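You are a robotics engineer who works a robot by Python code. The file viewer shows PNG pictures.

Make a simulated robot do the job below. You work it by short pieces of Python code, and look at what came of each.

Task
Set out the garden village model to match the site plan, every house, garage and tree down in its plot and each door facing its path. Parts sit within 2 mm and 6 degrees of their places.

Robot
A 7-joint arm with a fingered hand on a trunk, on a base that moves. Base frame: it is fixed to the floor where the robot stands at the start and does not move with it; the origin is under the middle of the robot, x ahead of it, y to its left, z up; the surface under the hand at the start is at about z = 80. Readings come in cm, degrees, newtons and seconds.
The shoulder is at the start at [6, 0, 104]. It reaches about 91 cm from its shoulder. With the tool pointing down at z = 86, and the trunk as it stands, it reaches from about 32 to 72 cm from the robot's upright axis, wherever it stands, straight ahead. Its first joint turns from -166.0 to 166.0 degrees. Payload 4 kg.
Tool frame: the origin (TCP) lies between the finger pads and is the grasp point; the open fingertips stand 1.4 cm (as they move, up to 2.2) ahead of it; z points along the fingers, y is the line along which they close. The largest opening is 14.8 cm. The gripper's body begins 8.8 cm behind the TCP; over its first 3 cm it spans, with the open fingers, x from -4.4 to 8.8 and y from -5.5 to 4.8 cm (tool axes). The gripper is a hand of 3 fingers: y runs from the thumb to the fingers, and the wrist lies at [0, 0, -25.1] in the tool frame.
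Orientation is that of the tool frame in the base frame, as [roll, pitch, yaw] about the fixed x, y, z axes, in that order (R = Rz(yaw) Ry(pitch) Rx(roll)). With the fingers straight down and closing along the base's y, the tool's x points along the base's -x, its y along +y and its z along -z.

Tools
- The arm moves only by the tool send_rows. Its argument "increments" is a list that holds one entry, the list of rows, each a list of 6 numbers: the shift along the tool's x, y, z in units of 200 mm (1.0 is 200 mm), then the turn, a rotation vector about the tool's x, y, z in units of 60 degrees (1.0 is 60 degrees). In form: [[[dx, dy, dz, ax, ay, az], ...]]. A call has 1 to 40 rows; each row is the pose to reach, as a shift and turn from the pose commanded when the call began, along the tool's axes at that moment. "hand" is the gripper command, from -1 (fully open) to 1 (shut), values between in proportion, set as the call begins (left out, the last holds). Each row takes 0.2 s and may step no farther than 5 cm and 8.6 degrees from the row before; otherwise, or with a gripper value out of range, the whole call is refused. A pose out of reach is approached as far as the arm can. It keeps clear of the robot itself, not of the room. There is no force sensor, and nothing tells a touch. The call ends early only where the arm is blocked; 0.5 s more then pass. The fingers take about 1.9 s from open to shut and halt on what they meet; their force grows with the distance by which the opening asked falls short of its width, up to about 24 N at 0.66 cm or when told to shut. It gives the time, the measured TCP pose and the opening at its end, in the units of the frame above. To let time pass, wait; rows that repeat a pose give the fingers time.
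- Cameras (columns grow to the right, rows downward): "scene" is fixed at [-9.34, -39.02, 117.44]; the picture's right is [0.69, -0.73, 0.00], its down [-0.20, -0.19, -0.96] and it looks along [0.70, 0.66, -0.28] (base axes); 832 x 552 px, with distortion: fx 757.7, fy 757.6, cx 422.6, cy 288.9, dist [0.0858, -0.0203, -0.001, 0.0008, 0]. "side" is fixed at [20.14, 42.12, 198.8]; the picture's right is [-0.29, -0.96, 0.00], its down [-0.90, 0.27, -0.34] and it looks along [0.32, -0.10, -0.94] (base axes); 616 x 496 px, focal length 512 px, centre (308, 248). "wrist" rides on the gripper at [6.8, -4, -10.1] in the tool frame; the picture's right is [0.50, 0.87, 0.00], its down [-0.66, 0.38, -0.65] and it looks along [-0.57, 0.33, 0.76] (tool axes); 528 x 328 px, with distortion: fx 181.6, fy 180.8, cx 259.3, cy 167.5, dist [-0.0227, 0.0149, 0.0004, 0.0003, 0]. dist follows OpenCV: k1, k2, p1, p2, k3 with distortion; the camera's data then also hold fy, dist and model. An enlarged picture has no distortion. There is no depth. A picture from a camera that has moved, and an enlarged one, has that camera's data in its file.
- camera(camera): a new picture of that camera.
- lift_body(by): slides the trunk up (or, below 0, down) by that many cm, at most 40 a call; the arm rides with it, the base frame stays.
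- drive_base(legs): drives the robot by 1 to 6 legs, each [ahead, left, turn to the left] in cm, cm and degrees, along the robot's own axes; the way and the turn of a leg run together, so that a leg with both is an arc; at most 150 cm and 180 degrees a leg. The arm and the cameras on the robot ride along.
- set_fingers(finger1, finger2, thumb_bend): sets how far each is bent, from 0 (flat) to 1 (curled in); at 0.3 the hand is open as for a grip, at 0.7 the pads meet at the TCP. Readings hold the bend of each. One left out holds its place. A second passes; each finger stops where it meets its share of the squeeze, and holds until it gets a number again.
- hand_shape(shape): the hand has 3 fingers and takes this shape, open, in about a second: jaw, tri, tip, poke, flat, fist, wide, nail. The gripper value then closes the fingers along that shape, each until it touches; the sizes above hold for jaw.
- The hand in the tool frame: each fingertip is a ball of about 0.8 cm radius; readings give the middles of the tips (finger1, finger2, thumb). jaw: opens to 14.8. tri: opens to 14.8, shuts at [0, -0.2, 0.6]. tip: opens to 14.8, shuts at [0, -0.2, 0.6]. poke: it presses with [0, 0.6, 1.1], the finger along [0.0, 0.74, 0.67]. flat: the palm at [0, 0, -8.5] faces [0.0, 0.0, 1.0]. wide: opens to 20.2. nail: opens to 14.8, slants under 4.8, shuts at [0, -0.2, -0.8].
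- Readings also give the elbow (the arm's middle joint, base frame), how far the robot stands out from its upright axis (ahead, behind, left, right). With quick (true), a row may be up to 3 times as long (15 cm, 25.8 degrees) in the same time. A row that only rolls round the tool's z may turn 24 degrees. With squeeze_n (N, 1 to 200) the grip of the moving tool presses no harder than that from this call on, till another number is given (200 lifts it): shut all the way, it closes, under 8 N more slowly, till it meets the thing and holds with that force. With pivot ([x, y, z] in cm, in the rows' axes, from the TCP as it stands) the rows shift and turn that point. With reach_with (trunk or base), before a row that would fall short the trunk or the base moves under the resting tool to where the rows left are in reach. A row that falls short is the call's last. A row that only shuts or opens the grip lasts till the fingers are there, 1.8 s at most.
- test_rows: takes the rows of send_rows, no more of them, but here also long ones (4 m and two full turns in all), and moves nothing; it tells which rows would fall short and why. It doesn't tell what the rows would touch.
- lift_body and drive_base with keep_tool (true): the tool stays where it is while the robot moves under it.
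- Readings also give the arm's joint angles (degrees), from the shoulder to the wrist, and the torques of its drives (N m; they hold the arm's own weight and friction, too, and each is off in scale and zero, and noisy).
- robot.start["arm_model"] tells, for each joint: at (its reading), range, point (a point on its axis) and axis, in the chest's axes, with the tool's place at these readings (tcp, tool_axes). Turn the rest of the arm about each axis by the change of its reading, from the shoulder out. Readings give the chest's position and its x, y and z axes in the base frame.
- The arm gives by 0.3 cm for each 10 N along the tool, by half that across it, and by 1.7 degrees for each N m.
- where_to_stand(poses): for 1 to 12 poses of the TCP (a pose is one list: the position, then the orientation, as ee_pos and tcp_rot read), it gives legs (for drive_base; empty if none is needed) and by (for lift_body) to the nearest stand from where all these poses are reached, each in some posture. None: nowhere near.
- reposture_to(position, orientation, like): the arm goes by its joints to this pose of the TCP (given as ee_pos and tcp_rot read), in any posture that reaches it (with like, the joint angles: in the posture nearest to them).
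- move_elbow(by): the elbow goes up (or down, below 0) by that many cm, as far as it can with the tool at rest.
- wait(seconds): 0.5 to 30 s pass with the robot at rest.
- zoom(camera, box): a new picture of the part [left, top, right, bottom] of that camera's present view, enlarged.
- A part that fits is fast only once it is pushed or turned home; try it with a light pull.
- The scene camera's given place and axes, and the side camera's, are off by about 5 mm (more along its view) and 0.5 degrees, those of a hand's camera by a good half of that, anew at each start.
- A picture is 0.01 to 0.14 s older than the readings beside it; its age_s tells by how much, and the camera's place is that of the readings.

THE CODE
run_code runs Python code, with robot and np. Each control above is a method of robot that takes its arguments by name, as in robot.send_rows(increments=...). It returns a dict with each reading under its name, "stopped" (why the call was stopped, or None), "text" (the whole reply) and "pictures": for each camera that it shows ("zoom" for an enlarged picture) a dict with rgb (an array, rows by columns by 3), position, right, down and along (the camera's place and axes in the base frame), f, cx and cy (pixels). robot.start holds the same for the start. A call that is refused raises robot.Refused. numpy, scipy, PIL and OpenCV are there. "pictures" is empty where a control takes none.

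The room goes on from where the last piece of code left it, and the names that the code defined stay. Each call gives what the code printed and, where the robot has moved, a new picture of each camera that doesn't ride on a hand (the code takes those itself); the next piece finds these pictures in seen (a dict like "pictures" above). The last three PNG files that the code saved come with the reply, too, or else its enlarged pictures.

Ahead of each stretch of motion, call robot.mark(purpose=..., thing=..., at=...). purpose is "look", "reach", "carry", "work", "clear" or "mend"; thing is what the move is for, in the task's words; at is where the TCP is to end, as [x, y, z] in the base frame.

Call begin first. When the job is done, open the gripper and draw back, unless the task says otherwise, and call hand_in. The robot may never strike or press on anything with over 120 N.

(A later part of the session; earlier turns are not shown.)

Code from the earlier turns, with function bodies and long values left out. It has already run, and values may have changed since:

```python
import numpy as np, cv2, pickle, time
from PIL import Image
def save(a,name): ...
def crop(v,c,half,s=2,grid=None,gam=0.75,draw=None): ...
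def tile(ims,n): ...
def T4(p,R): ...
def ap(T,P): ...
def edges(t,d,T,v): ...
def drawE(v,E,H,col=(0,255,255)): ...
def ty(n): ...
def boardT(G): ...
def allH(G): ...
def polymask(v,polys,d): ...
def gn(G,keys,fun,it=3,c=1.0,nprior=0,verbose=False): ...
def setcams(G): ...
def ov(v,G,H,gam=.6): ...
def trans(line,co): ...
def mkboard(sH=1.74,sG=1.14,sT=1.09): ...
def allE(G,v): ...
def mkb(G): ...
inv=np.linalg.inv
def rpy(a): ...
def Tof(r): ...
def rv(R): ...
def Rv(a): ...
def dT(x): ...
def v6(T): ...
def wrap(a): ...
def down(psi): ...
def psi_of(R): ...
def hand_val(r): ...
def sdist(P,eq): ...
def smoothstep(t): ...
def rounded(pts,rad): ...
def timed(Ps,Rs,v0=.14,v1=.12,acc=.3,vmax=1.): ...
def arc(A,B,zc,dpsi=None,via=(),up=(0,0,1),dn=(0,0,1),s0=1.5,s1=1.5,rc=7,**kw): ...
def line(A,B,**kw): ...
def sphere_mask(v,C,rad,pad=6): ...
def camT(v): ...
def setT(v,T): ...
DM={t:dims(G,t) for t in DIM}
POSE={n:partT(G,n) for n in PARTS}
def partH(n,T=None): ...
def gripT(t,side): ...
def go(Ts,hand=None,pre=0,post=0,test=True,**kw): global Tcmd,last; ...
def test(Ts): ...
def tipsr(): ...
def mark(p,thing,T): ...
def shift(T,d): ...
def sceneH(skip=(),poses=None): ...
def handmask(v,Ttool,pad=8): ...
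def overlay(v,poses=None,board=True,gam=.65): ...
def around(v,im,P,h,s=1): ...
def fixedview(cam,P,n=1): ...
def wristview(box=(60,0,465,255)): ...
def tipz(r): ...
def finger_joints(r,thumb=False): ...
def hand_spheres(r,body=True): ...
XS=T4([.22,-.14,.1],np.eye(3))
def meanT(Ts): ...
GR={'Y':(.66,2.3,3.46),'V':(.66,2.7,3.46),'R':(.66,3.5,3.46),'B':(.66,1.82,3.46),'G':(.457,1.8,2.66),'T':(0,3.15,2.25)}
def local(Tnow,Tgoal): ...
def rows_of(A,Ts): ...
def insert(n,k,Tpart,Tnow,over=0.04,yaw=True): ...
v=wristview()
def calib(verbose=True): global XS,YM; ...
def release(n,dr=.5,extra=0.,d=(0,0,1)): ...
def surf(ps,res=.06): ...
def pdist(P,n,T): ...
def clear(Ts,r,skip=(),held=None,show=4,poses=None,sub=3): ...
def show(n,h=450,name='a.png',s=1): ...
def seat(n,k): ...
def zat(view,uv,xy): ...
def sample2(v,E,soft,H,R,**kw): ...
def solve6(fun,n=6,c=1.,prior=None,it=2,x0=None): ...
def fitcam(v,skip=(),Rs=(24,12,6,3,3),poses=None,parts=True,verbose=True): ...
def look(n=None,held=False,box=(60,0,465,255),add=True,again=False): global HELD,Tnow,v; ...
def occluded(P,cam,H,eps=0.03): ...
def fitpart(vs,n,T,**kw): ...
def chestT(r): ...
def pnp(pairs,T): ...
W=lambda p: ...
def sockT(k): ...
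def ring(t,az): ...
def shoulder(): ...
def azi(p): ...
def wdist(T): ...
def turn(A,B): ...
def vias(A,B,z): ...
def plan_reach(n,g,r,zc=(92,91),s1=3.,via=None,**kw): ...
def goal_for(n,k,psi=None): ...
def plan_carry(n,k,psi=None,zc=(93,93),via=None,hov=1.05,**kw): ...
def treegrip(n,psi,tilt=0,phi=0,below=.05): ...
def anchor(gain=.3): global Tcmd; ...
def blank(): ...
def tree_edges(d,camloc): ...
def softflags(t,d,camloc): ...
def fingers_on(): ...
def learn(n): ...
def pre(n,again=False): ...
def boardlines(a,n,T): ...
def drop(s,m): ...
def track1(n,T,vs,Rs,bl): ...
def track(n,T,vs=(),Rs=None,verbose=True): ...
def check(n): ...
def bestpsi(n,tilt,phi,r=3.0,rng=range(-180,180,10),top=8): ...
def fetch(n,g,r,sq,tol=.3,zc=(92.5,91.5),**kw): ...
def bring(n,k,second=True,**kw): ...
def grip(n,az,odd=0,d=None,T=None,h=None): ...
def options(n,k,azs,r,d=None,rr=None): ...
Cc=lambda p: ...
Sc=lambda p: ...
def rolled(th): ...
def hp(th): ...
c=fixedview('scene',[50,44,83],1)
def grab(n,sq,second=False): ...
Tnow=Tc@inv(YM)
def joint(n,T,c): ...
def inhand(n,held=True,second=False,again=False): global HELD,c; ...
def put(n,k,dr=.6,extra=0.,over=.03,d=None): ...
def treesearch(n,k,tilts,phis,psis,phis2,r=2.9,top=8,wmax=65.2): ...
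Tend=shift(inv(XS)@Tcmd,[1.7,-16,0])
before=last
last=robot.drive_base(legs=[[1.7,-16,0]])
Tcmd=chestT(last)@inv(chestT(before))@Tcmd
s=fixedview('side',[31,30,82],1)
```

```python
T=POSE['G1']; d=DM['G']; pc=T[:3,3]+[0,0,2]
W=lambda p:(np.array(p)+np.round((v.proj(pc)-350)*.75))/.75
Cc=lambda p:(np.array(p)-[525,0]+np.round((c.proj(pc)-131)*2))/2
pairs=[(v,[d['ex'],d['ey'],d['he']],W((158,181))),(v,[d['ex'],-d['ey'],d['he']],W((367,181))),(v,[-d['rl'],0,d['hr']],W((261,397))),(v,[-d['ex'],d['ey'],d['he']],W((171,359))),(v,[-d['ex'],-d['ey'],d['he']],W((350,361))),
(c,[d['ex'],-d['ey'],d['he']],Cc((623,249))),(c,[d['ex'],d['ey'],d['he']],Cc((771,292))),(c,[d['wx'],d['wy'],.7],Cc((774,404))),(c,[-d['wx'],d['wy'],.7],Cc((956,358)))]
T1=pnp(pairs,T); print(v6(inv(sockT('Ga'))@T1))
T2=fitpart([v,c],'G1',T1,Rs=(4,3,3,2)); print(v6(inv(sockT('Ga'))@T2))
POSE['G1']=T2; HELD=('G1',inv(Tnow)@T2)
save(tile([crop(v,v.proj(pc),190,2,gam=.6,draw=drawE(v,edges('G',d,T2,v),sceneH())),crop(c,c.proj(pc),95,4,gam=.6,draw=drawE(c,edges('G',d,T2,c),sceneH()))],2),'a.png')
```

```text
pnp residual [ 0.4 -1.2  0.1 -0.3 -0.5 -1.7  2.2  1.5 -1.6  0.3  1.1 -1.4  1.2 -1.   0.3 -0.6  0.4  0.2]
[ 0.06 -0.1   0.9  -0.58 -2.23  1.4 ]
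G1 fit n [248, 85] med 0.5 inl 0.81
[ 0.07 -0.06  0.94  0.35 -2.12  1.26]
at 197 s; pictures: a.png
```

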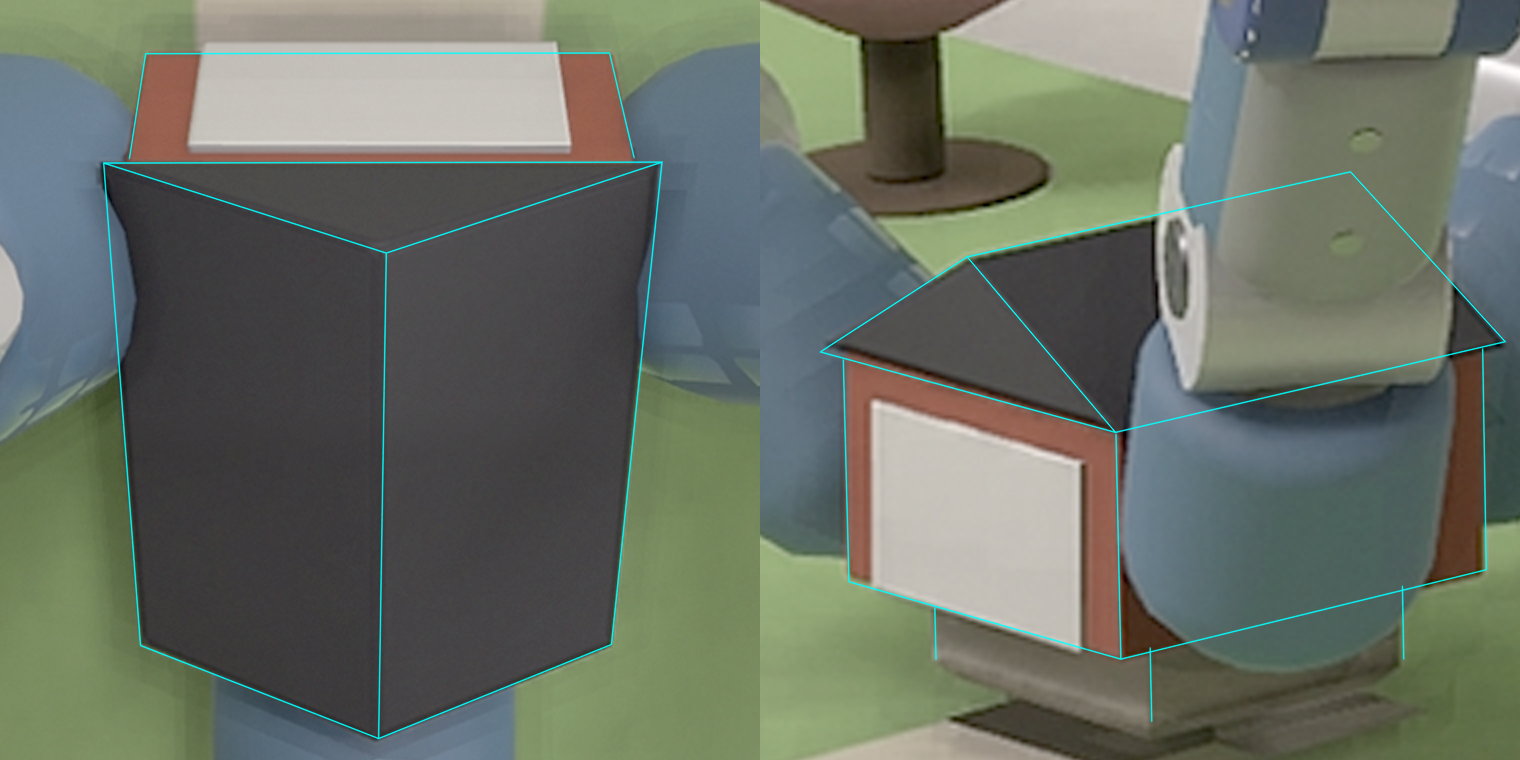

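```python
learn('G1')
assert put('G1','Ga',extra=.5)
calib(); options('Y1','Ya',(180,),4.2)
fetch('Y1',grip('Y1',180,0),4.2,10,zc=(91,91))
bring('Y1','Ya',zc=(91,92))
```

```text
learned 308 edge points
correction [-0.01 -0.08 -0.95] [ 0.4  -2.11 -1.26]
rows 5 t 198.4 stopped None pos [61.94, 53.52, 83.48] err [ 0.01  0.07 -0.02] [-0.17 -0.25 -0.01] tips r [2.22, 2.03, 2.18] q [-38.3, 46.3, -15.2, 81.0, 14.3, 55.5, -41.8]
cam fit n 1410 med 0.33 inl 0.81
cam vs predicted [-0.08 -0.03  0.03] [ 0.05 -0.03 -0.14]
G1 track n 304 [] scores [283, 227, 228] med 0.11 inl 0.98
G1 shift from expected [ 0.   -0.01 -0.01  0.19 -0.58  0.36]
  scene camera: n 134 inl 0.89 depth shift -0.0 used
G1 in socket Ga [-0.    0.02  0.07  0.2  -0.39  0.32]
release clearances [('board', (-0.08, 0.0)), ('G1', (0.38, 1.0)), ('R1', (3.83, 0.0)), ('V2', (4.32, 0.0))]
rows 5 t 200.6 stopped None pos [61.9, 53.5, 86.67] err [-0.11  0.07 -0.03] [ 0.   -0.35 -0.22] tips r [3.21, 3.18, 3.14] q [-38.5, 43.6, -15.5, 79.9, 13.3, 59.2, -41.0]
cam fit n 1766 med 0.39 inl 0.8
cam vs predicted [0.04 0.   0.  ] [-0.1   0.02  0.03]
G1 fit n [255, 118] med 0.44 inl 0.83
G1 in socket Ga [ 0.02  0.01 -0.01  0.4   0.81 -0.09]
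change [-0.   -0.   -0.03  0.    0.01 -0.01  0.01 -0.02  0.02  0.   -0.01  0.01] rms [0.06 0.06 0.06 0.07 0.07 0.06]
psi now 61
Y1 Ya 180 0 q7 -59 35 turns -9 -51 wrist 49.1 58.3 [] [('G1', 1.0), ('V2', 1.2)]
Y1 Ya 180 1 q7 -179 -85 turns 111 -51 wrist 49.1 58.3 [] [('V2', 1.2), ('G1', 1.27)]
Y1 Ya 180 -1 q7 61 155 turns -129 -51 wrist 49.1 58.3 [] [('G1', 1.0), ('V2', 1.84)]
reach Y1 rows 16 turn -9 wrist 49.1 [('Y1', (0.57, 15.0)), ('G1', (2.46, 0.0)), ('B2', (2.5, 15.3)), ('board', (2.56, 16.0)), ('Y3', (5.35, 16.0)), ('V1', (5.81, 16.0))] every row is in reach
rows 16 t 204.2 stopped None pos [63.06, 21.39, 82.86] err [-0.05  0.16 -0.  ] [0.13 0.13 0.02] tips r [4.21, 4.17, 4.19] q [-8.2, 39.5, -20.5, 97.2, 17.8, 46.7, -72.3]
cam fit n 696 med 0.45 inl 0.79
cam vs predicted [ 0.03 -0.    0.03] [-0.05  0.04  0.09]
Y1 fit n [465] med 0.29 inl 0.75
Y1 on the table, shift [ 0.01 -0.   -0.17]
learned 509 edge points
tool against the grip pose [ 0.13  0.11 -0.02  0.04  0.19 -0.28]
rows 1 t 205.3 stopped None pos [63.06, 21.39, 82.82] err [-0.04  0.11 -0.04] [0.09 0.09 0.01] tips r [3.2, 3.25, 3.18] q [-8.2, 39.5, -20.5, 97.3, 17.9, 46.6, -72.3]
cam fit n 351 med 0.21 inl 0.94
cam vs predicted [ 0.02 -0.04  0.03] [-0.02 -0.    0.05]
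Y1 track n 430 [] scores [111, 202, 365] med 0.14 inl 0.91
Y1 shift from expected [-0.13 -0.11  0.04  0.11  0.62 -1.95]
  tips in its frame [[-2.1, -2.86, 2.31], [-2.36, 2.75, 2.41], [2.54, 0.14, 2.32]]
carry Y1 Ya rows 18 turn -49 wrist 58.5 [('G1', (1.95, 18.0)), ('V2', (2.03, 18.0)), ('c3', (2.59, 18.0)), ('B2', (2.76, 0.0)), ('G1*', (3.52, 18.0)), ('B2*', (3.53, 0.3))] every row is in reach
  at release [('board', (0.5, 0.0)), ('V2', (1.11, 0.0)), ('G1', (1.14, 0.0)), ('c3', (2.11, 0.0))]
rows 18 t 209.3 stopped None pos [61.5, 61.02, 84.98] err [-0.04 -0.03 -0.06] [-0.18 -0.04  0.07] tips r [3.08, 3.24, 3.18] q [-49.9, 52.9, -26.4, 68.8, 23.8, 63.9, 18.9]
cam fit n 1718 med 0.51 inl 0.74
cam vs predicted [ 0.    0.07 -0.05] [-0.08 -0.19  0.04]
Y1 track n 388 [] scores [290, 290, 288] med 0.25 inl 0.78
Y1 shift from expected [-0.02  0.01  0.01 -0.52  0.27 -1.06]
  scene camera: n 234 inl 0.76 depth shift -0.01 used
Y1 in socket Ya [-0.03 -0.01  0.98 -0.25  0.57 -0.86]
at 209 s; pictures: scene, side, b.png, a.png
```

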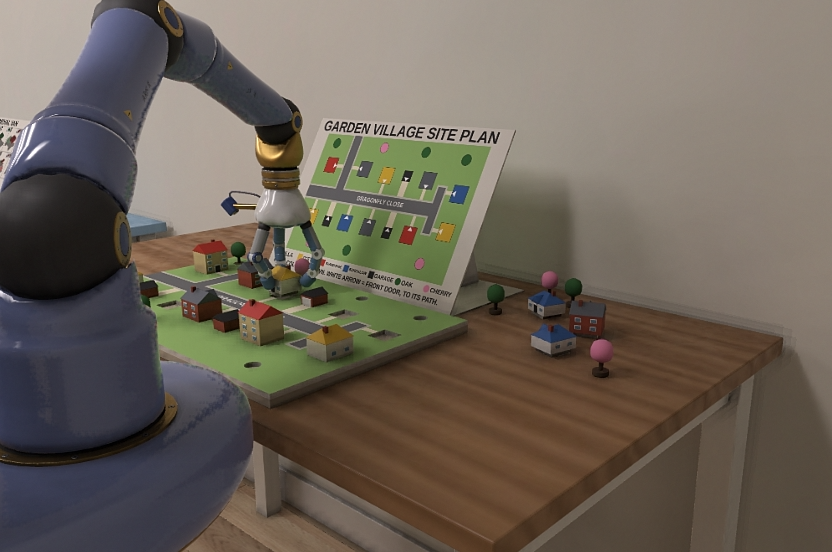

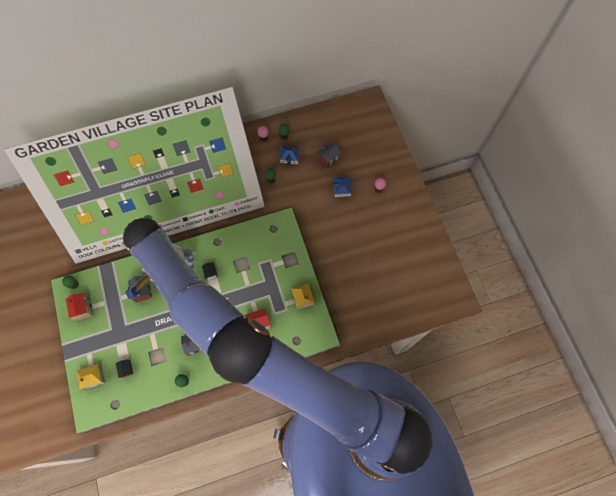

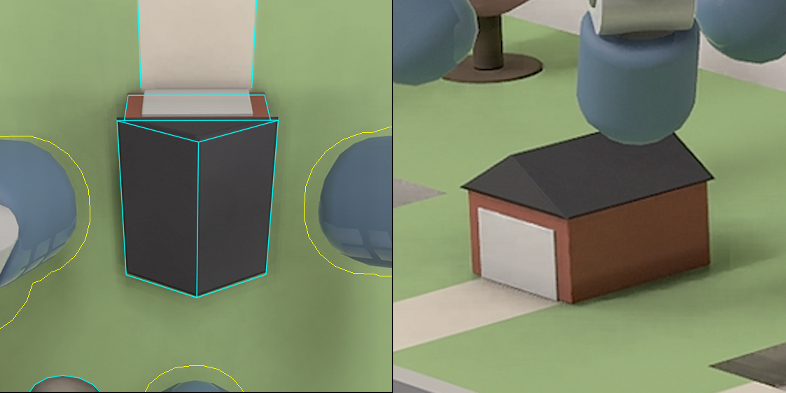

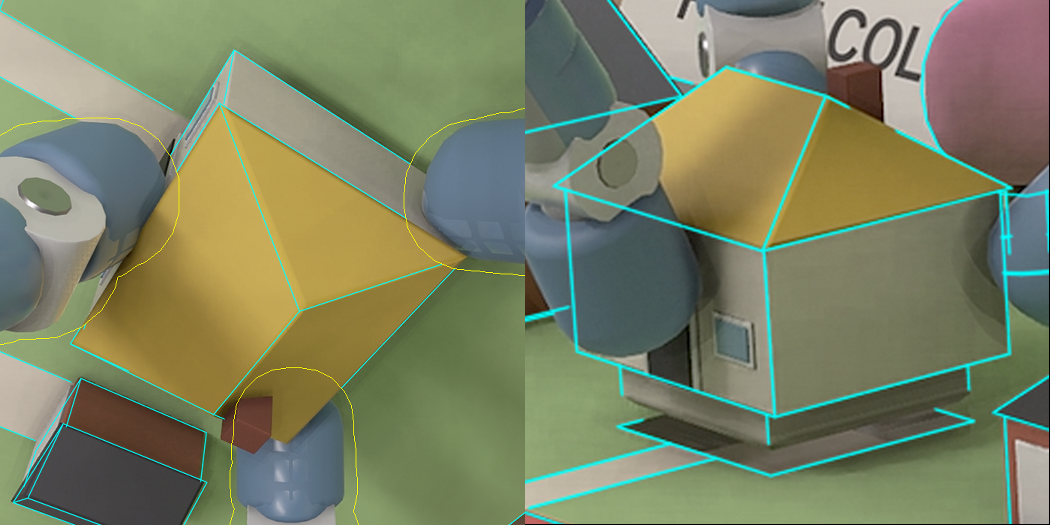

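```python
assert put('Y1','Ya',dr=.55); blank()
def tgrip(n,az,odd,tilt,h,T=None,d=None):
    """as grip, leaning about the part's y axis; tilt>0: the fingers point toward the door"""
    g=grip(n,az,odd,d,np.eye(4),h); cen=ap(g,[0,0,.6]); L=T4(cen,Rv([0,-tilt,0]))@T4(-cen,np.eye(3))
    return (POSE[n] if T is None else T)@L@g
for odd in (0,-1):
    g=tgrip('V1',0,odd,10,2.6); p=tgrip('V1',0,odd,10,2.6,sockT('Vb'))
    print('tips',np.round(ap(inv(POSE['V1'])@g,[[3,1.73,.6],[-3,1.73,.6],[0,-3.46,.6]]),2).tolist())
    T1,ok=plan_reach('V1',g,4.2,zc=(92,90),dn=-g[:3,2])
    T2=arc(XS@g,XS@shift(p,[0,0,1]),(90,91),dpsi=turn(g,p),s0=3,s1=2.5); print(turn(g,p),len(T2),test(T1[1::3]+T2[::2]+T2[-1:]).split('\n')[0],clear([p,shift(p,[0,0,4])],4.05,skip=('V1','table')))
```

```text
correction [-0.01  0.01 -1.02] [-0.26  0.57  0.86]
rows 5 t 210.6 stopped None pos [61.54, 61.06, 84.07] err [0.02 0.   0.06] [-0.2  -0.21 -0.41] tips r [3.08, 3.24, 3.18] q [-49.7, 54.0, -26.0, 68.5, 23.7, 63.6, 18.6]
cam fit n 1661 med 0.49 inl 0.75
cam vs predicted [-0.11  0.02 -0.05] [-0.1  -0.17  0.17]
Y1 track n 393 [] scores [292, 297, 297] med 0.22 inl 0.79
Y1 shift from expected [-0.    0.   -0.01  0.   -0.08 -0.12]
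  scene camera: n 220 inl 0.7 depth shift -0.02 used
Y1 in socket Ya [ 0.04  0.01  0.08  0.11  0.17 -0.39]
release clearances [('Y1', (0.39, 1.3)), ('board', (0.51, 0.0)), ('V2', (1.06, 0.0)), ('G1', (1.2, 0.0))]
rows 6 t 213.0 stopped None pos [61.7, 61.1, 88.15] err [0.09 0.04 0.04] [-0.09 -0.31 -0.41] tips r [3.96, 3.96, 3.98] q [-49.7, 51.0, -26.6, 66.4, 22.4, 68.2, 19.6]
cam fit n 2090 med 0.56 inl 0.7
cam vs predicted [-0.11  0.01 -0.1 ] [-0.   -0.08  0.09]
Y1 fit n [401, 180] med 0.31 inl 0.82
Y1 in socket Ya [ 0.02 -0.01 -0.   -0.16  0.18 -0.61]
tips [[2.36, 3.0, 2.9], [2.36, -3.0, 2.9], [-2.75, 0.0, 2.0]]
reach V1 rows 19 turn 20 wrist 66.4 [('V1', (0.52, 18.0)), ('B1', (1.74, 19.0)), ('B2', (2.2, 18.7)), ('Y1', (2.25, 0.0)), ('V2', (2.47, 1.0)), ('sign', (2.51, 10.3))] every row is in reach
157.0888909785645 29 every row is in reach [('board', (0.23, 0.0)), ('G1', (1.78, 0.0)), ('R1', (3.68, 0.0)), ('Y3', (4.54, 0.0))]
tips [[2.37, -3.0, 2.9], [-2.75, 0.0, 2.0], [2.36, 3.0, 2.9]]
reach V1 rows 22 turn -100 wrist 66.4 [('V1', (0.52, 21.0)), ('sign', (1.11, 11.0)), ('B2', (1.63, 22.0)), ('B1', (2.15, 22.0)), ('Y1', (2.25, 0.0)), ('V2', (2.47, 1.0))] every row is in reach
157.0888909785645 29 every row is in reach [('board', (0.18, 0.0)), ('G1', (1.78, 0.0)), ('R1', (3.68, 0.0)), ('Y3', (4.59, 0.0))]
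at 213 s; pictures: scene, side, b.png
```

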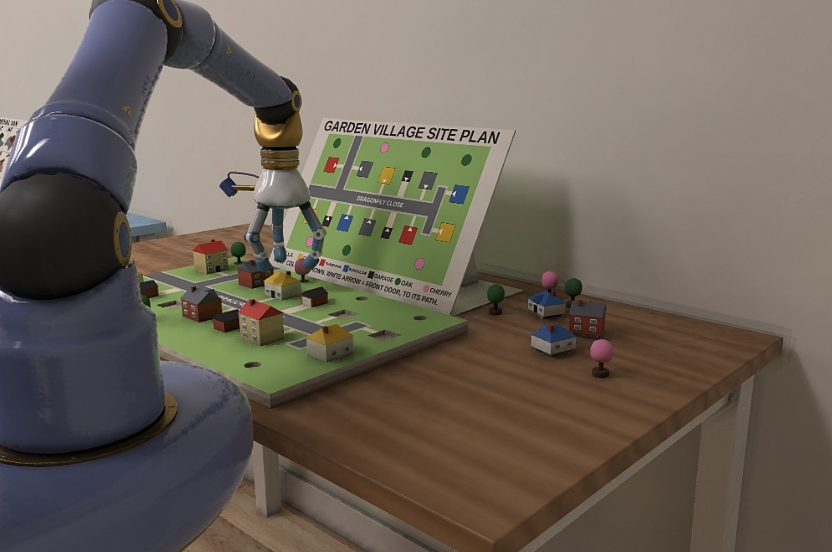

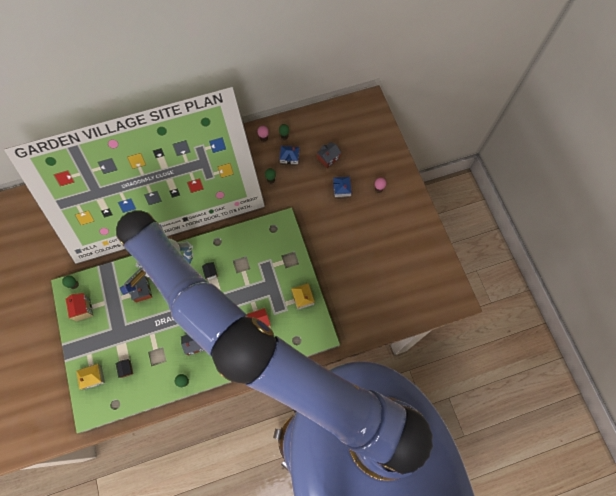

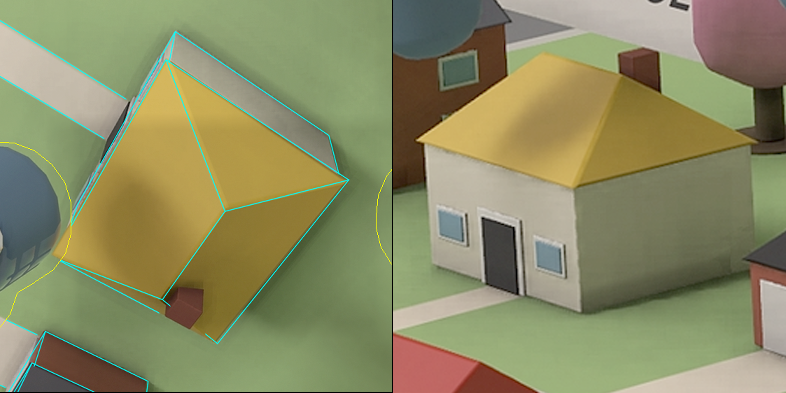

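```python
g=tgrip('V1',0,0,12,2.6)
fetch('V1',g,4.25,10,zc=(92,90),dn=-g[:3,2],via=[[67,33,91.5]])
```

```text
reach V1 rows 20 turn 20 wrist 65.6 [('V1', (0.57, 19.0)), ('B1', (1.78, 20.0)), ('B2', (2.13, 19.3)), ('Y1', (2.3, 0.0)), ('V2', (2.71, 0.7)), ('c3', (2.75, 0.0))] every row is in reach
rows 20 t 217.5 stopped None pos [83.86, 17.08, 83.05] err [ 0.12  0.02 -0.09] [ 0.2   0.28 -0.06] tips r [4.29, 4.29, 4.26] q [6.0, 73.5, -19.8, 28.7, 27.3, 70.4, -41.4]
cam fit n 930 med 0.41 inl 0.8
cam vs predicted [-0.19  0.04 -0.06] [-0.19 -0.17  0.03]
V1 fit n [458] med 0.5 inl 0.69
V1 on the table, shift [-0.02  0.    0.41]
learned 505 edge points
tool against the grip pose [ 0.04 -0.03  0.11  0.09 -0.03  0.45]
rows 1 t 218.5 stopped None pos [83.85, 17.08, 83.04] err [ 0.07  0.01 -0.07] [ 0.14  0.2  -0.04] tips r [3.27, 3.27, 3.22] q [6.0, 73.5, -19.8, 28.8, 27.3, 70.4, -41.4]
cam fit n 669 med 0.34 inl 0.91
cam vs predicted [-0.17  0.03 -0.1 ] [-0.18 -0.15  0.02]
V1 track n 437 [] scores [414, 414, 415] med 0.08 inl 0.98
V1 shift from expected [ 0.09  0.01  0.04 -0.03 -0.96 -0.13]
  tips in its frame [[2.19, 2.87, 2.69], [2.16, -2.82, 2.82], [-2.58, 0.07, 1.84]]
at 219 s; pictures: scene, side, a.png
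```

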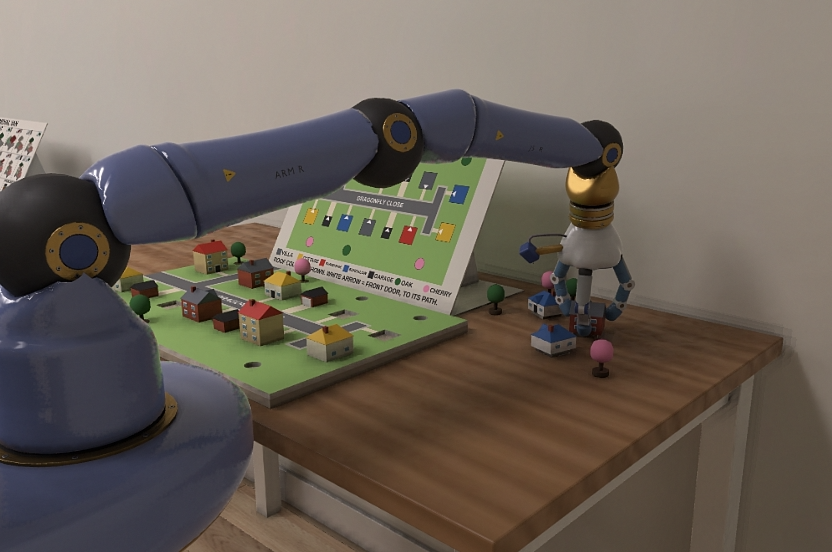

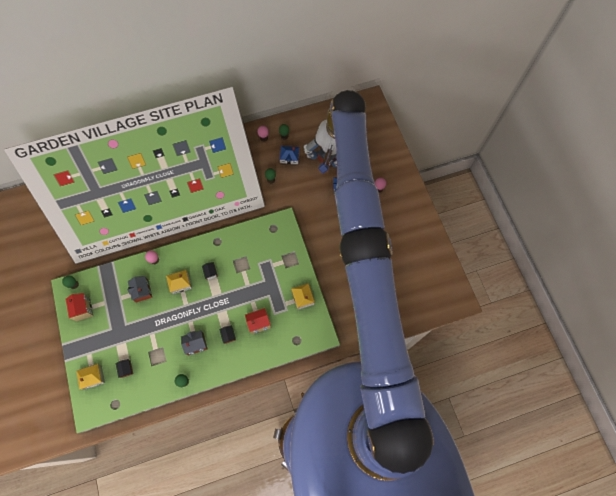

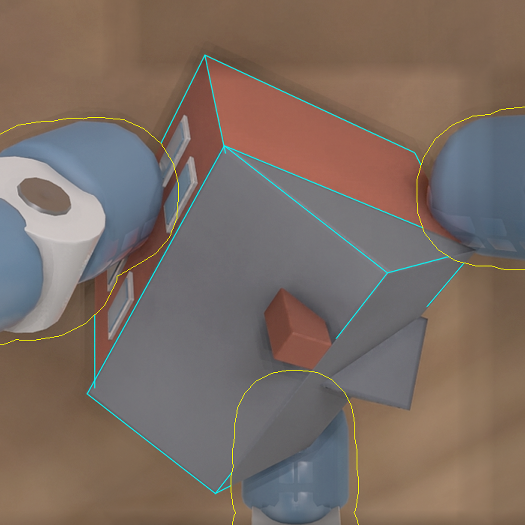

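```python
bring('V1','Vb',zc=(91,91.5),up=-Tcmd[:3,2],hov=1.25)
```

```text
carry V1 Vb rows 29 turn 157 wrist 54.7 [('B1', (2.32, 0.0)), ('B2', (2.48, 1.3)), ('G1', (2.52, 29.0)), ('B2*', (3.51, 1.7)), ('G1*', (3.55, 28.3)), ('B1*', (3.63, 0.0))] every row is in reach
  at release [('board', (-0.05, 0.0)), ('G1', (1.64, 0.0)), ('R1', (3.57, 0.0)), ('Y3', (4.48, 0.0))]
rows 29 t 224.7 stopped None pos [60.7, 45.98, 85.4] err [-0.01 -0.02  0.02] [-0.19  0.24 -0.02] tips r [3.1, 3.24, 3.09] q [-14.4, 44.3, 9.4, 81.4, -3.0, 65.4, -157.4]
cam fit n 1823 med 0.61 inl 0.65
cam vs predicted [ 0.07  0.06 -0.11] [0.02 0.14 0.16]
V1 track n 403 [] scores [106, 117, 314] med 0.27 inl 0.85
V1 shift from expected [ 0.35  0.01 -0.1   0.1  -4.55 -2.13]
  scene camera: n 259 inl 0.92 depth shift 0.02 used
V1 in socket Vb [ 0.36 -0.02  1.06  0.27 -4.91 -2.01]
at 225 s; pictures: scene, side, a.png
```

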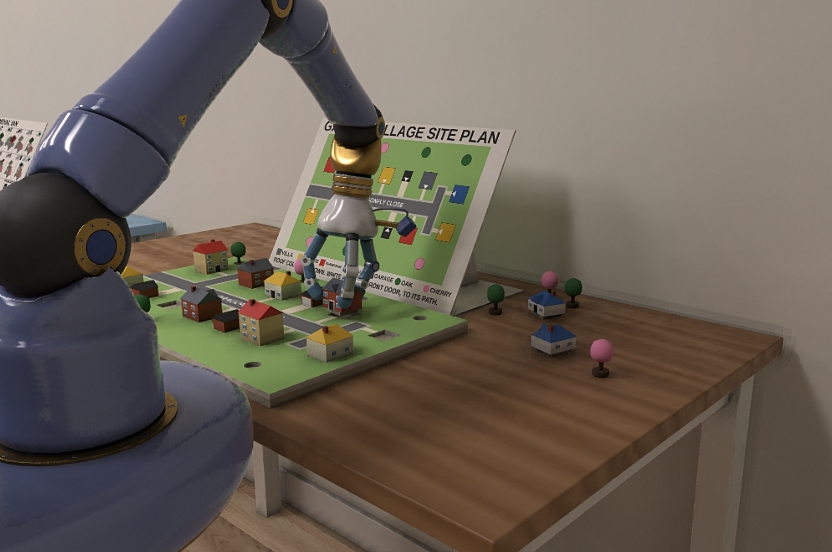

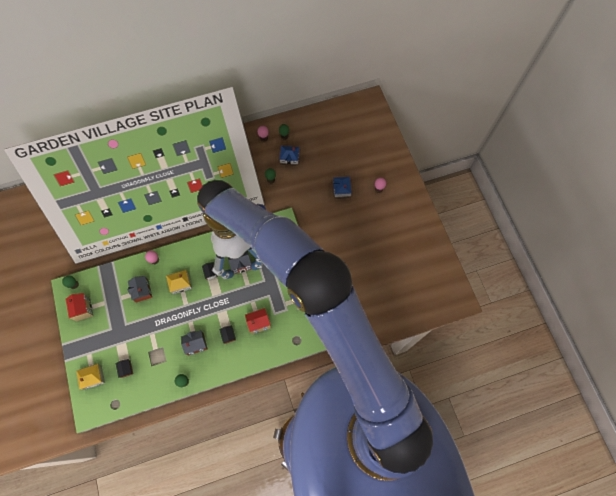

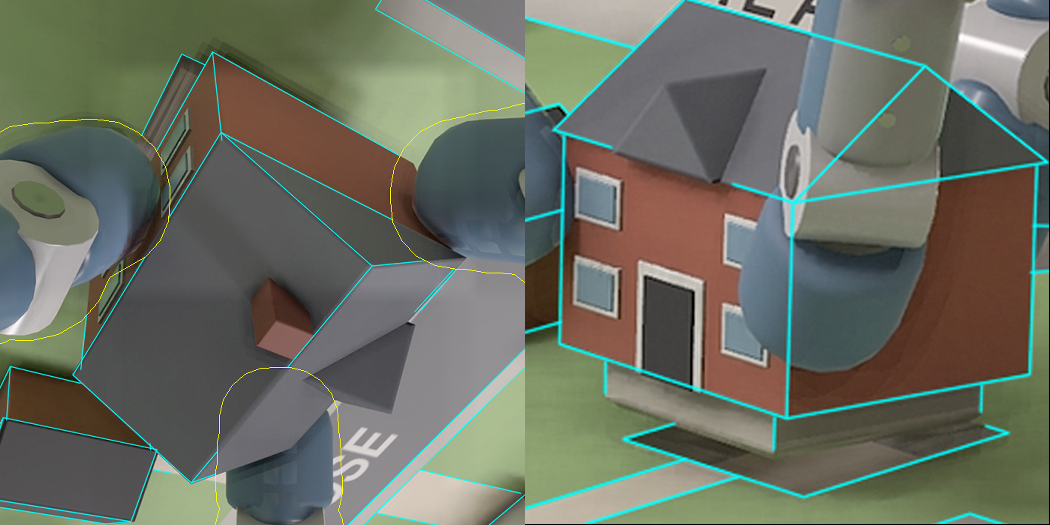

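```python
def insert(n,k,Tpart,Tnow,over=0.04):
    S=sockT(k)
    if ty(n)=='T': S=T4(S[:3,3],Rv(np.degrees(np.cross(Tpart[:3,2],[0,0,1.])))@Tpart[:3,:3])
    B=local(Tnow,shift(S,[0,0,-over])@inv(Tpart)@Tnow); h=inv(sockT(k))[2]@Tpart[:,3]+over; hs=[h-.15]
    while hs[-1]>0.36: hs.append(hs[-1]-(.2 if hs[-1]>.55 else .3))
    w=rv(B[:3,:3]@Tcmd[:3,:3].T); print('correction',B[:3,3]-Tcmd[:3,3],w); lead=[]
    if np.linalg.norm(w)>2.5: lead=[Tcmd@dT(v6(inv(Tcmd)@shift(B,[0,0,h]))*f) for f in (.5,1.)]
    return go(lead+[shift(B,[0,0,a]) for a in hs]+[B])
POSE['V1']=POSE['V1']@dT([.04,0,0,0,-.6,-.5]); HELD=('V1',inv(Tnow)@POSE['V1'])
if put('V1','Vb'):
    calib(); options('B2','Bb',(0,),4.2); blank()
```

```text
correction [ 0.1  -0.04 -1.11] [ 0.4  -5.5   2.52]
rows 7 t 226.6 stopped None pos [60.75, 45.89, 84.12] err [-0.06 -0.06 -0.15] [0.17 0.09 0.17] tips r [3.16, 3.35, 3.04] q [-15.9, 41.3, 7.6, 88.2, -3.7, 55.9, -159.2]
cam fit n 1712 med 0.47 inl 0.66
cam vs predicted [0.07 0.04 0.1 ] [0.03 0.01 0.03]
V1 track n 416 [] scores [302, 313, 311] med 0.26 inl 0.81
V1 shift from expected [0.   0.01 0.02 0.39 0.68 0.41]
  scene camera: n 241 inl 0.92 depth shift 0.01 used
V1 in socket Vb [0.01 0.04 0.02 0.05 0.9  0.46]
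release clearances [('V1', (0.24, 1.3)), ('board', (0.48, 0.0)), ('G1', (1.79, 0.0)), ('R1', (3.51, 0.0))]
rows 6 t 229.0 stopped None pos [61.1, 46.01, 88.31] err [-0.1   0.04 -0.06] [0.17 0.09 0.17] tips r [4.06, 4.1, 3.91] q [-15.3, 38.2, 8.4, 85.7, -3.6, 61.5, -159.3]
cam fit n 2280 med 0.57 inl 0.67
cam vs predicted [ 0.05 -0.06 -0.02] [ 0.01 -0.05  0.04]
V1 fit n [406, 188] med 0.6 inl 0.74
V1 in socket Vb [ 0.05  0.05 -0.01  0.12 -0.61  0.  ]
change [-0.   -0.01  0.06  0.01 -0.    0.01 -0.01  0.03 -0.05 -0.01  0.02 -0.01] rms [0.06 0.06 0.06 0.07 0.08 0.07]
psi now -177
B2 Bb 0 0 q7 -86 52 turns -106 -76 wrist 60.5 53.5 [] [('V3', 1.24), ('G3', 1.36)]
B2 Bb 0 1 q7 154 -68 turns -346 284 wrist 60.5 53.5 [] [('G3', 1.36), ('V3', 1.66)]
B2 Bb 0 -1 q7 34 172 turns -226 -76 wrist 60.5 53.5 [] [('V3', 1.24), ('G3', 1.45)]
at 229 s; pictures: scene, side, b.png
```

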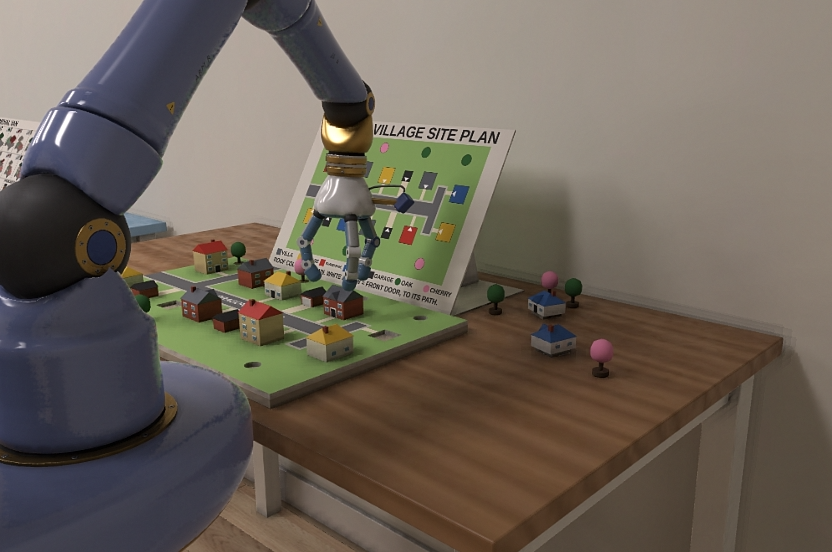

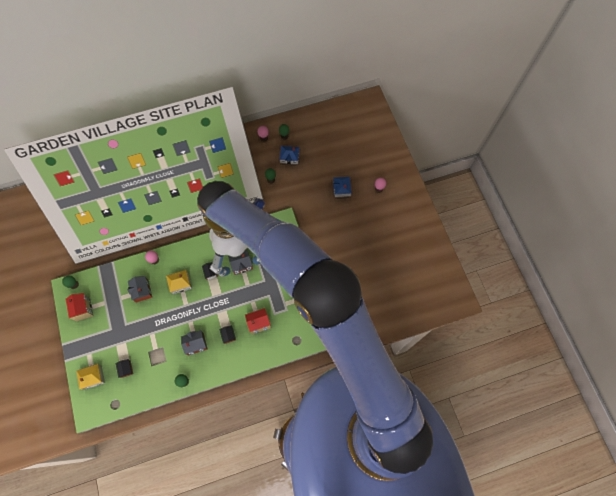

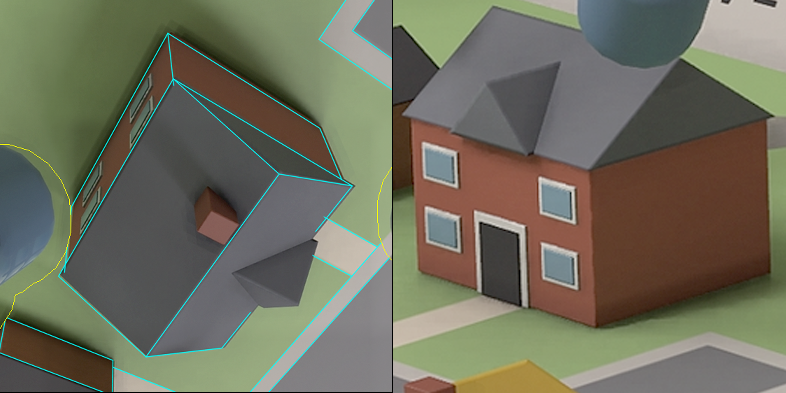

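```python
GR['B']=(.66,1.78,3.46)
fetch('B2',grip('B2',0,0),4.2,8,zc=(91,90))
Image.open('a.png').save('b.png')
bring('B2','Bb',zc=(90.5,92.5))
```

```text
reach B2 rows 22 turn -107 wrist 60.5 [('B2', (0.57, 21.0)), ('V1', (2.04, 0.0)), ('c2', (2.44, 22.0)), ('G1', (3.44, 0.0)), ('B1', (4.29, 22.0)), ('board', (4.49, 0.0))] every row is in reach
rows 22 t 233.8 stopped None pos [73.92, 16.81, 82.26] err [-0.09 -0.12 -0.13] [-0.02 -0.12  0.17] tips r [4.21, 4.18, 4.18] q [1.4, 57.3, -16.7, 62.0, 15.7, 62.6, -94.7]
cam fit n 623 med 0.45 inl 0.75
cam vs predicted [0.07 0.07 0.07] [-0.06  0.04 -0.07]
B2 fit n [479] med 0.29 inl 0.8
B2 on the table, shift [-0.    0.   -0.05]
learned 513 edge points
tool against the grip pose [ 0.01 -0.07  0.07  0.05 -0.1  -0.16]
rows 1 t 234.8 stopped None pos [73.92, 16.8, 82.29] err [-0.06 -0.09 -0.06] [-0.01 -0.09  0.12] tips r [3.26, 3.29, 3.21] q [1.4, 57.3, -16.7, 62.1, 15.7, 62.6, -94.7]
cam fit n 308 med 0.71 inl 0.63
cam vs predicted [0.07 0.07 0.07] [-0.03  0.02 -0.02]
B2 track n 454 [] scores [421, 421, 419] med 0.09 inl 0.96
B2 shift from expected [-0.01  0.03  0.05  0.22  0.16  0.3 ]
  tips in its frame [[2.2, 2.82, 1.71], [2.22, -2.88, 1.69], [-2.61, -0.02, 1.67]]
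carry B2 Bb rows 23 turn -76 wrist 53.6 [('G3', (1.71, 23.0)), ('V3', (1.72, 23.0)), ('c2', (2.48, 0.0)), ('V1', (2.53, 10.3)), ('V1*', (2.66, 11.0)), ('o3', (3.15, 23.0))] every row is in reach
  at release [('board', (-0.02, 0.0)), ('V3', (1.21, 0.0)), ('G3', (1.32, 0.0)), ('o3', (3.02, 0.0))]
rows 23 t 239.9 stopped None pos [46.38, 69.75, 84.48] err [ 0.07  0.03 -0.08] [-0.05 -0.39 -0.05] tips r [3.26, 3.22, 3.08] q [-71.5, 45.5, -27.8, 84.9, 23.1, 55.4, 36.9]
cam fit n 1586 med 0.45 inl 0.72
cam vs predicted [ 0.04 -0.05  0.08] [0.15 0.15 0.05]
B2 track n 430 [] scores [330, 331, 330] med 0.3 inl 0.87
B2 shift from expected [ 0.04 -0.01  0.01 -0.24  0.45 -0.5 ]
  scene camera: n 183 inl 0.9 depth shift 0.01 used
B2 in socket Bb [ 0.15 -0.01  1.03 -0.18  0.04 -0.46]
at 240 s; pictures: scene, side, b.png, a.png
```

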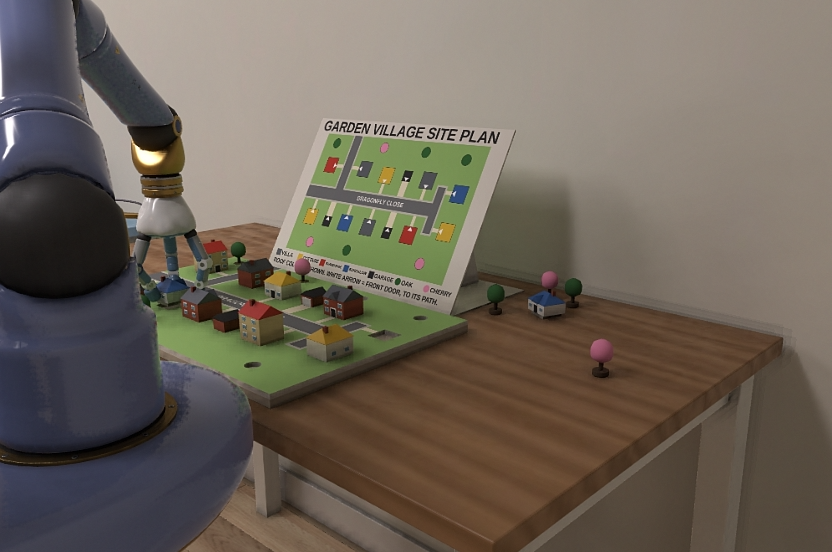

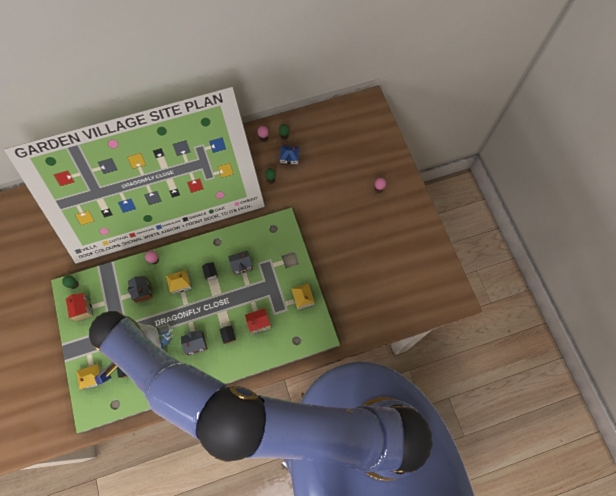

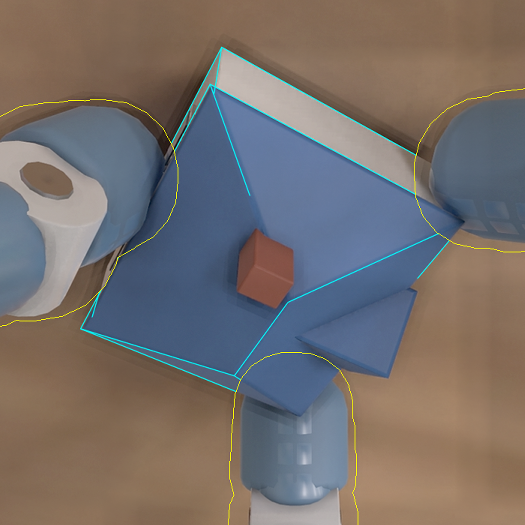

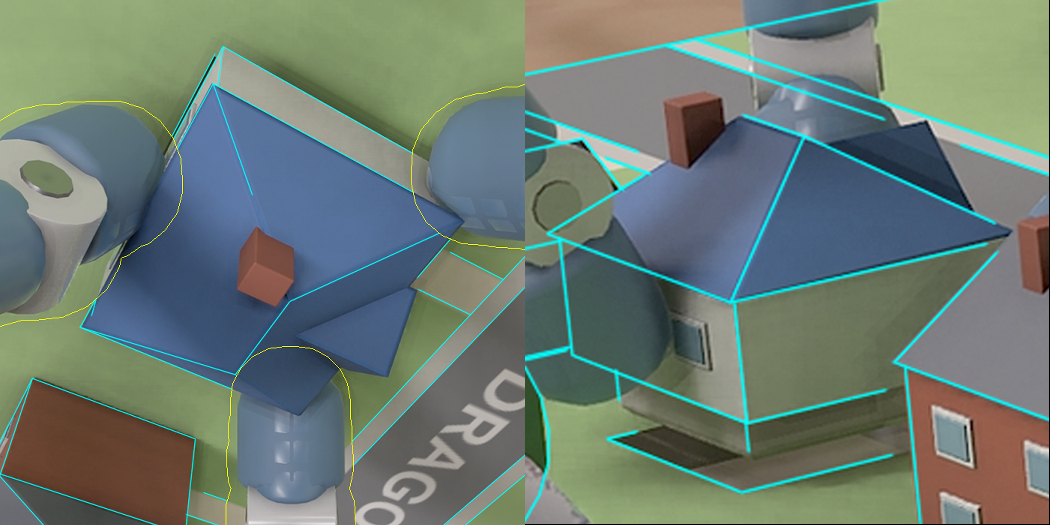

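```python
assert put('B2','Bb',extra=.8); blank()
for p in range(-100,61,20):
    q=T4(sockT('cc')[:3,3]+[0,0,3.8],down(p)); print(p,clear([q,shift(q,[0,0,4])],2.85,skip=('table','board'),show=2),'camera at',np.round(ap(q,[7.6,-4.5,-11])),round(wdist(XS@q),1))
```

```text
correction [-0.16  0.   -1.06] [ 0.18 -0.04  0.46]
rows 5 t 241.1 stopped None pos [46.16, 69.74, 83.43] err [-0.01  0.01 -0.04] [ 0.17  0.27 -0.2 ] tips r [3.26, 3.22, 3.08] q [-71.0, 46.0, -27.0, 85.8, 23.7, 53.8, 35.9]
cam fit n 1421 med 0.43 inl 0.72
cam vs predicted [ 0.01 -0.06  0.09] [ 0.08 -0.01  0.23]
B2 track n 431 [] scores [324, 323, 325] med 0.3 inl 0.83
B2 shift from expected [ 0.01 -0.    0.01 -0.04  0.11 -0.09]
  scene camera: n 163 inl 0.77 depth shift 0.0 used
B2 in socket Bb [-0.05 -0.02  0.01  0.12  0.43 -0.07]
release clearances [('board', (-0.04, 0.0)), ('B2', (0.34, 1.0)), ('G3', (1.16, 0.0)), ('V3', (1.16, 0.3))]
rows 6 t 243.7 stopped None pos [46.14, 69.74, 88.19] err [-0.01 -0.   -0.  ] [ 0.17  0.27 -0.2 ] tips r [4.11, 4.01, 4.05] q [-71.7, 41.9, -28.2, 83.9, 21.4, 59.4, 37.5]
cam fit n 2323 med 0.48 inl 0.73
cam vs predicted [-0.03 -0.03  0.09] [ 0.03 -0.09  0.16]
B2 fit n [375, 133] med 0.26 inl 0.85
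B2 in socket Bb [-0.05  0.01 -0.01  0.05  0.27 -0.03]
-100 [('R1', (2.27, 0.0)), ('Y3', (2.6, 0.0))] camera at [48. 42. 96.] 28.6
-80 [('Y3', (2.07, 0.0)), ('R1', (2.6, 0.3))] camera at [46. 44. 96.] 28.6
-60 [('Y3', (2.55, 0.0)), ('R1', (2.85, 0.3))] camera at [44. 46. 96.] 28.6
-40 [('R1', (2.17, 0.0)), ('Y3', (2.52, 0.0))] camera at [41. 47. 96.] 28.6
-20 [('R1', (1.08, 0.0)), ('Y3', (3.09, 0.3))] camera at [38. 47. 96.] 28.6
0 [('R1', (1.27, 0.0)), ('Y3', (2.91, 0.0))] camera at [35. 46. 96.] 28.6
20 [('R1', (2.49, 0.7)), ('Y3', (2.6, 0.0))] camera at [33. 44. 96.] 28.6
40 [('Y3', (2.07, 0.0)), ('R1', (2.93, 0.7))] camera at [31. 42. 96.] 28.6
60 [('Y3', (2.55, 0.0)), ('R1', (2.74, 0.3))] camera at [31. 39. 96.] 28.6
at 244 s; pictures: scene, side, b.png
```

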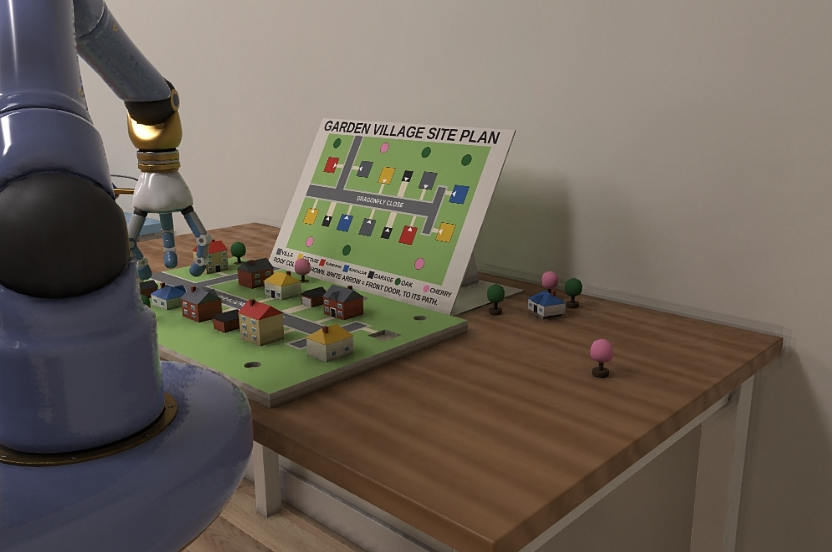

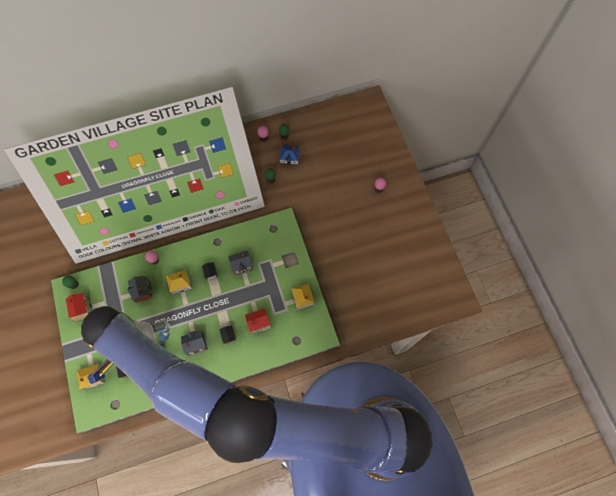

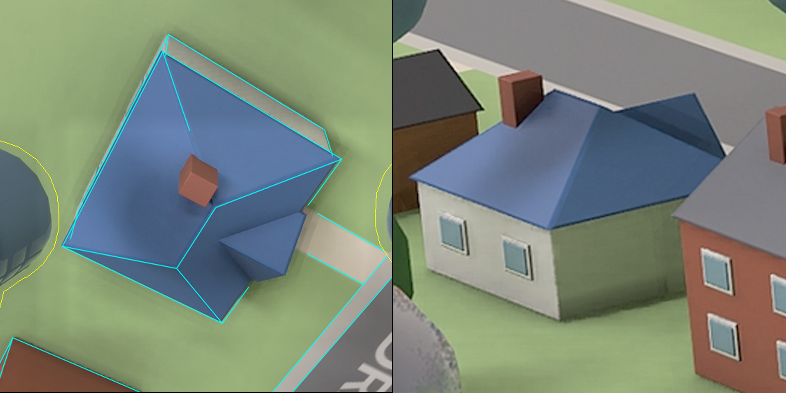

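```python
fetch('c2',treegrip('c2',15,0,0,below=0.02),3.0,5,zc=(94.5,91))
assert np.linalg.norm(ap(HELD[1],[0,0,3.215])-[0,0,.5])<.35
bring('c2','cc',psi=25,zc=(92,93.5))
```

```text
reach c2 rows 24 turn 13 wrist 60.2 [('c2', (0.73, 24.0)), ('B2', (1.8, 0.0)), ('V3', (2.51, 0.7)), ('G3', (3.04, 0.0)), ('V1', (3.63, 9.7)), ('R1', (4.16, 8.0))] every row is in reach
rows 24 t 249.0 stopped None pos [71.33, 7.15, 83.8] err [ 0.21 -0.02 -0.01] [-0.21  0.02  0.06] tips r [2.96, 3.05, 2.99] q [4.6, 57.9, -29.9, 62.6, 27.2, 65.9, -48.3]
too little of the scene in view: camera pose from the readings
cam vs predicted [0. 0. 0.] [0. 0. 0.]
c2 fit n [151] med 0.98 inl 0.5
c2 on the table, shift [0.15 0.01 0.  ]
learned 266 edge points
tool against the grip pose [-0.04  0.06  0.01  0.08 -0.2  -0.06]
rows 1 t 250.0 stopped None pos [71.34, 7.15, 83.81] err [ 0.16 -0.01  0.  ] [-0.15  0.01  0.04] tips r [2.04, 1.97, 1.84] q [4.6, 57.8, -29.9, 62.6, 27.2, 65.9, -48.3]
too little of the scene in view: camera pose from the readings
cam vs predicted [0. 0. 0.] [0. 0. 0.]
c2 track n 183 [] scores [67, 68, 137] med 0.36 inl 0.84
c2 shift from expected [-0.08  0.04  0.08 -0.71  3.72  0.02]
  tips in its frame [[0.42, 1.88, 3.11], [1.35, -1.49, 3.23], [-1.83, -0.59, 3.04]]
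carry c2 cc rows 19 turn 10 wrist 27.1 [('R1', (2.52, 17.7)), ('Y3', (2.63, 19.0)), ('Y3*', (3.27, 11.7)), ('R1*', (3.5, 18.3)), ('G2*', (5.17, 19.0)), ('G2', (6.35, 19.0))] every row is in reach
  at release [('board', (1.28, 0.0)), ('Y3', (2.62, 0.0)), ('R1', (2.64, 0.3)), ('G2', (5.04, 0.0))]
rows 19 t 254.1 stopped None pos [39.78, 38.58, 86.0] err [0.01 0.11 0.01] [-0.19  0.1  -0.02] tips r [2.04, 1.97, 1.84] q [-45.6, 5.3, -21.3, 144.4, 3.0, 27.0, -2.9]
cam fit n 1038 med 0.46 inl 0.68
cam vs predicted [-0.05 -0.09  0.18] [ 0.1  -0.07 -0.01]
c2 track n 196 [] scores [136, 147, 157] med 0.29 inl 0.91
c2 shift from expected [ 0.2   0.04  0.09  0.3  -3.33 -0.05]
  scene camera: n 164 inl 0.68 depth shift 0.1 used
c2 in socket cc [ 0.24  0.07  1.25  0.69 -3.36  0.  ]
at 254 s; pictures: scene, side, a.png
```

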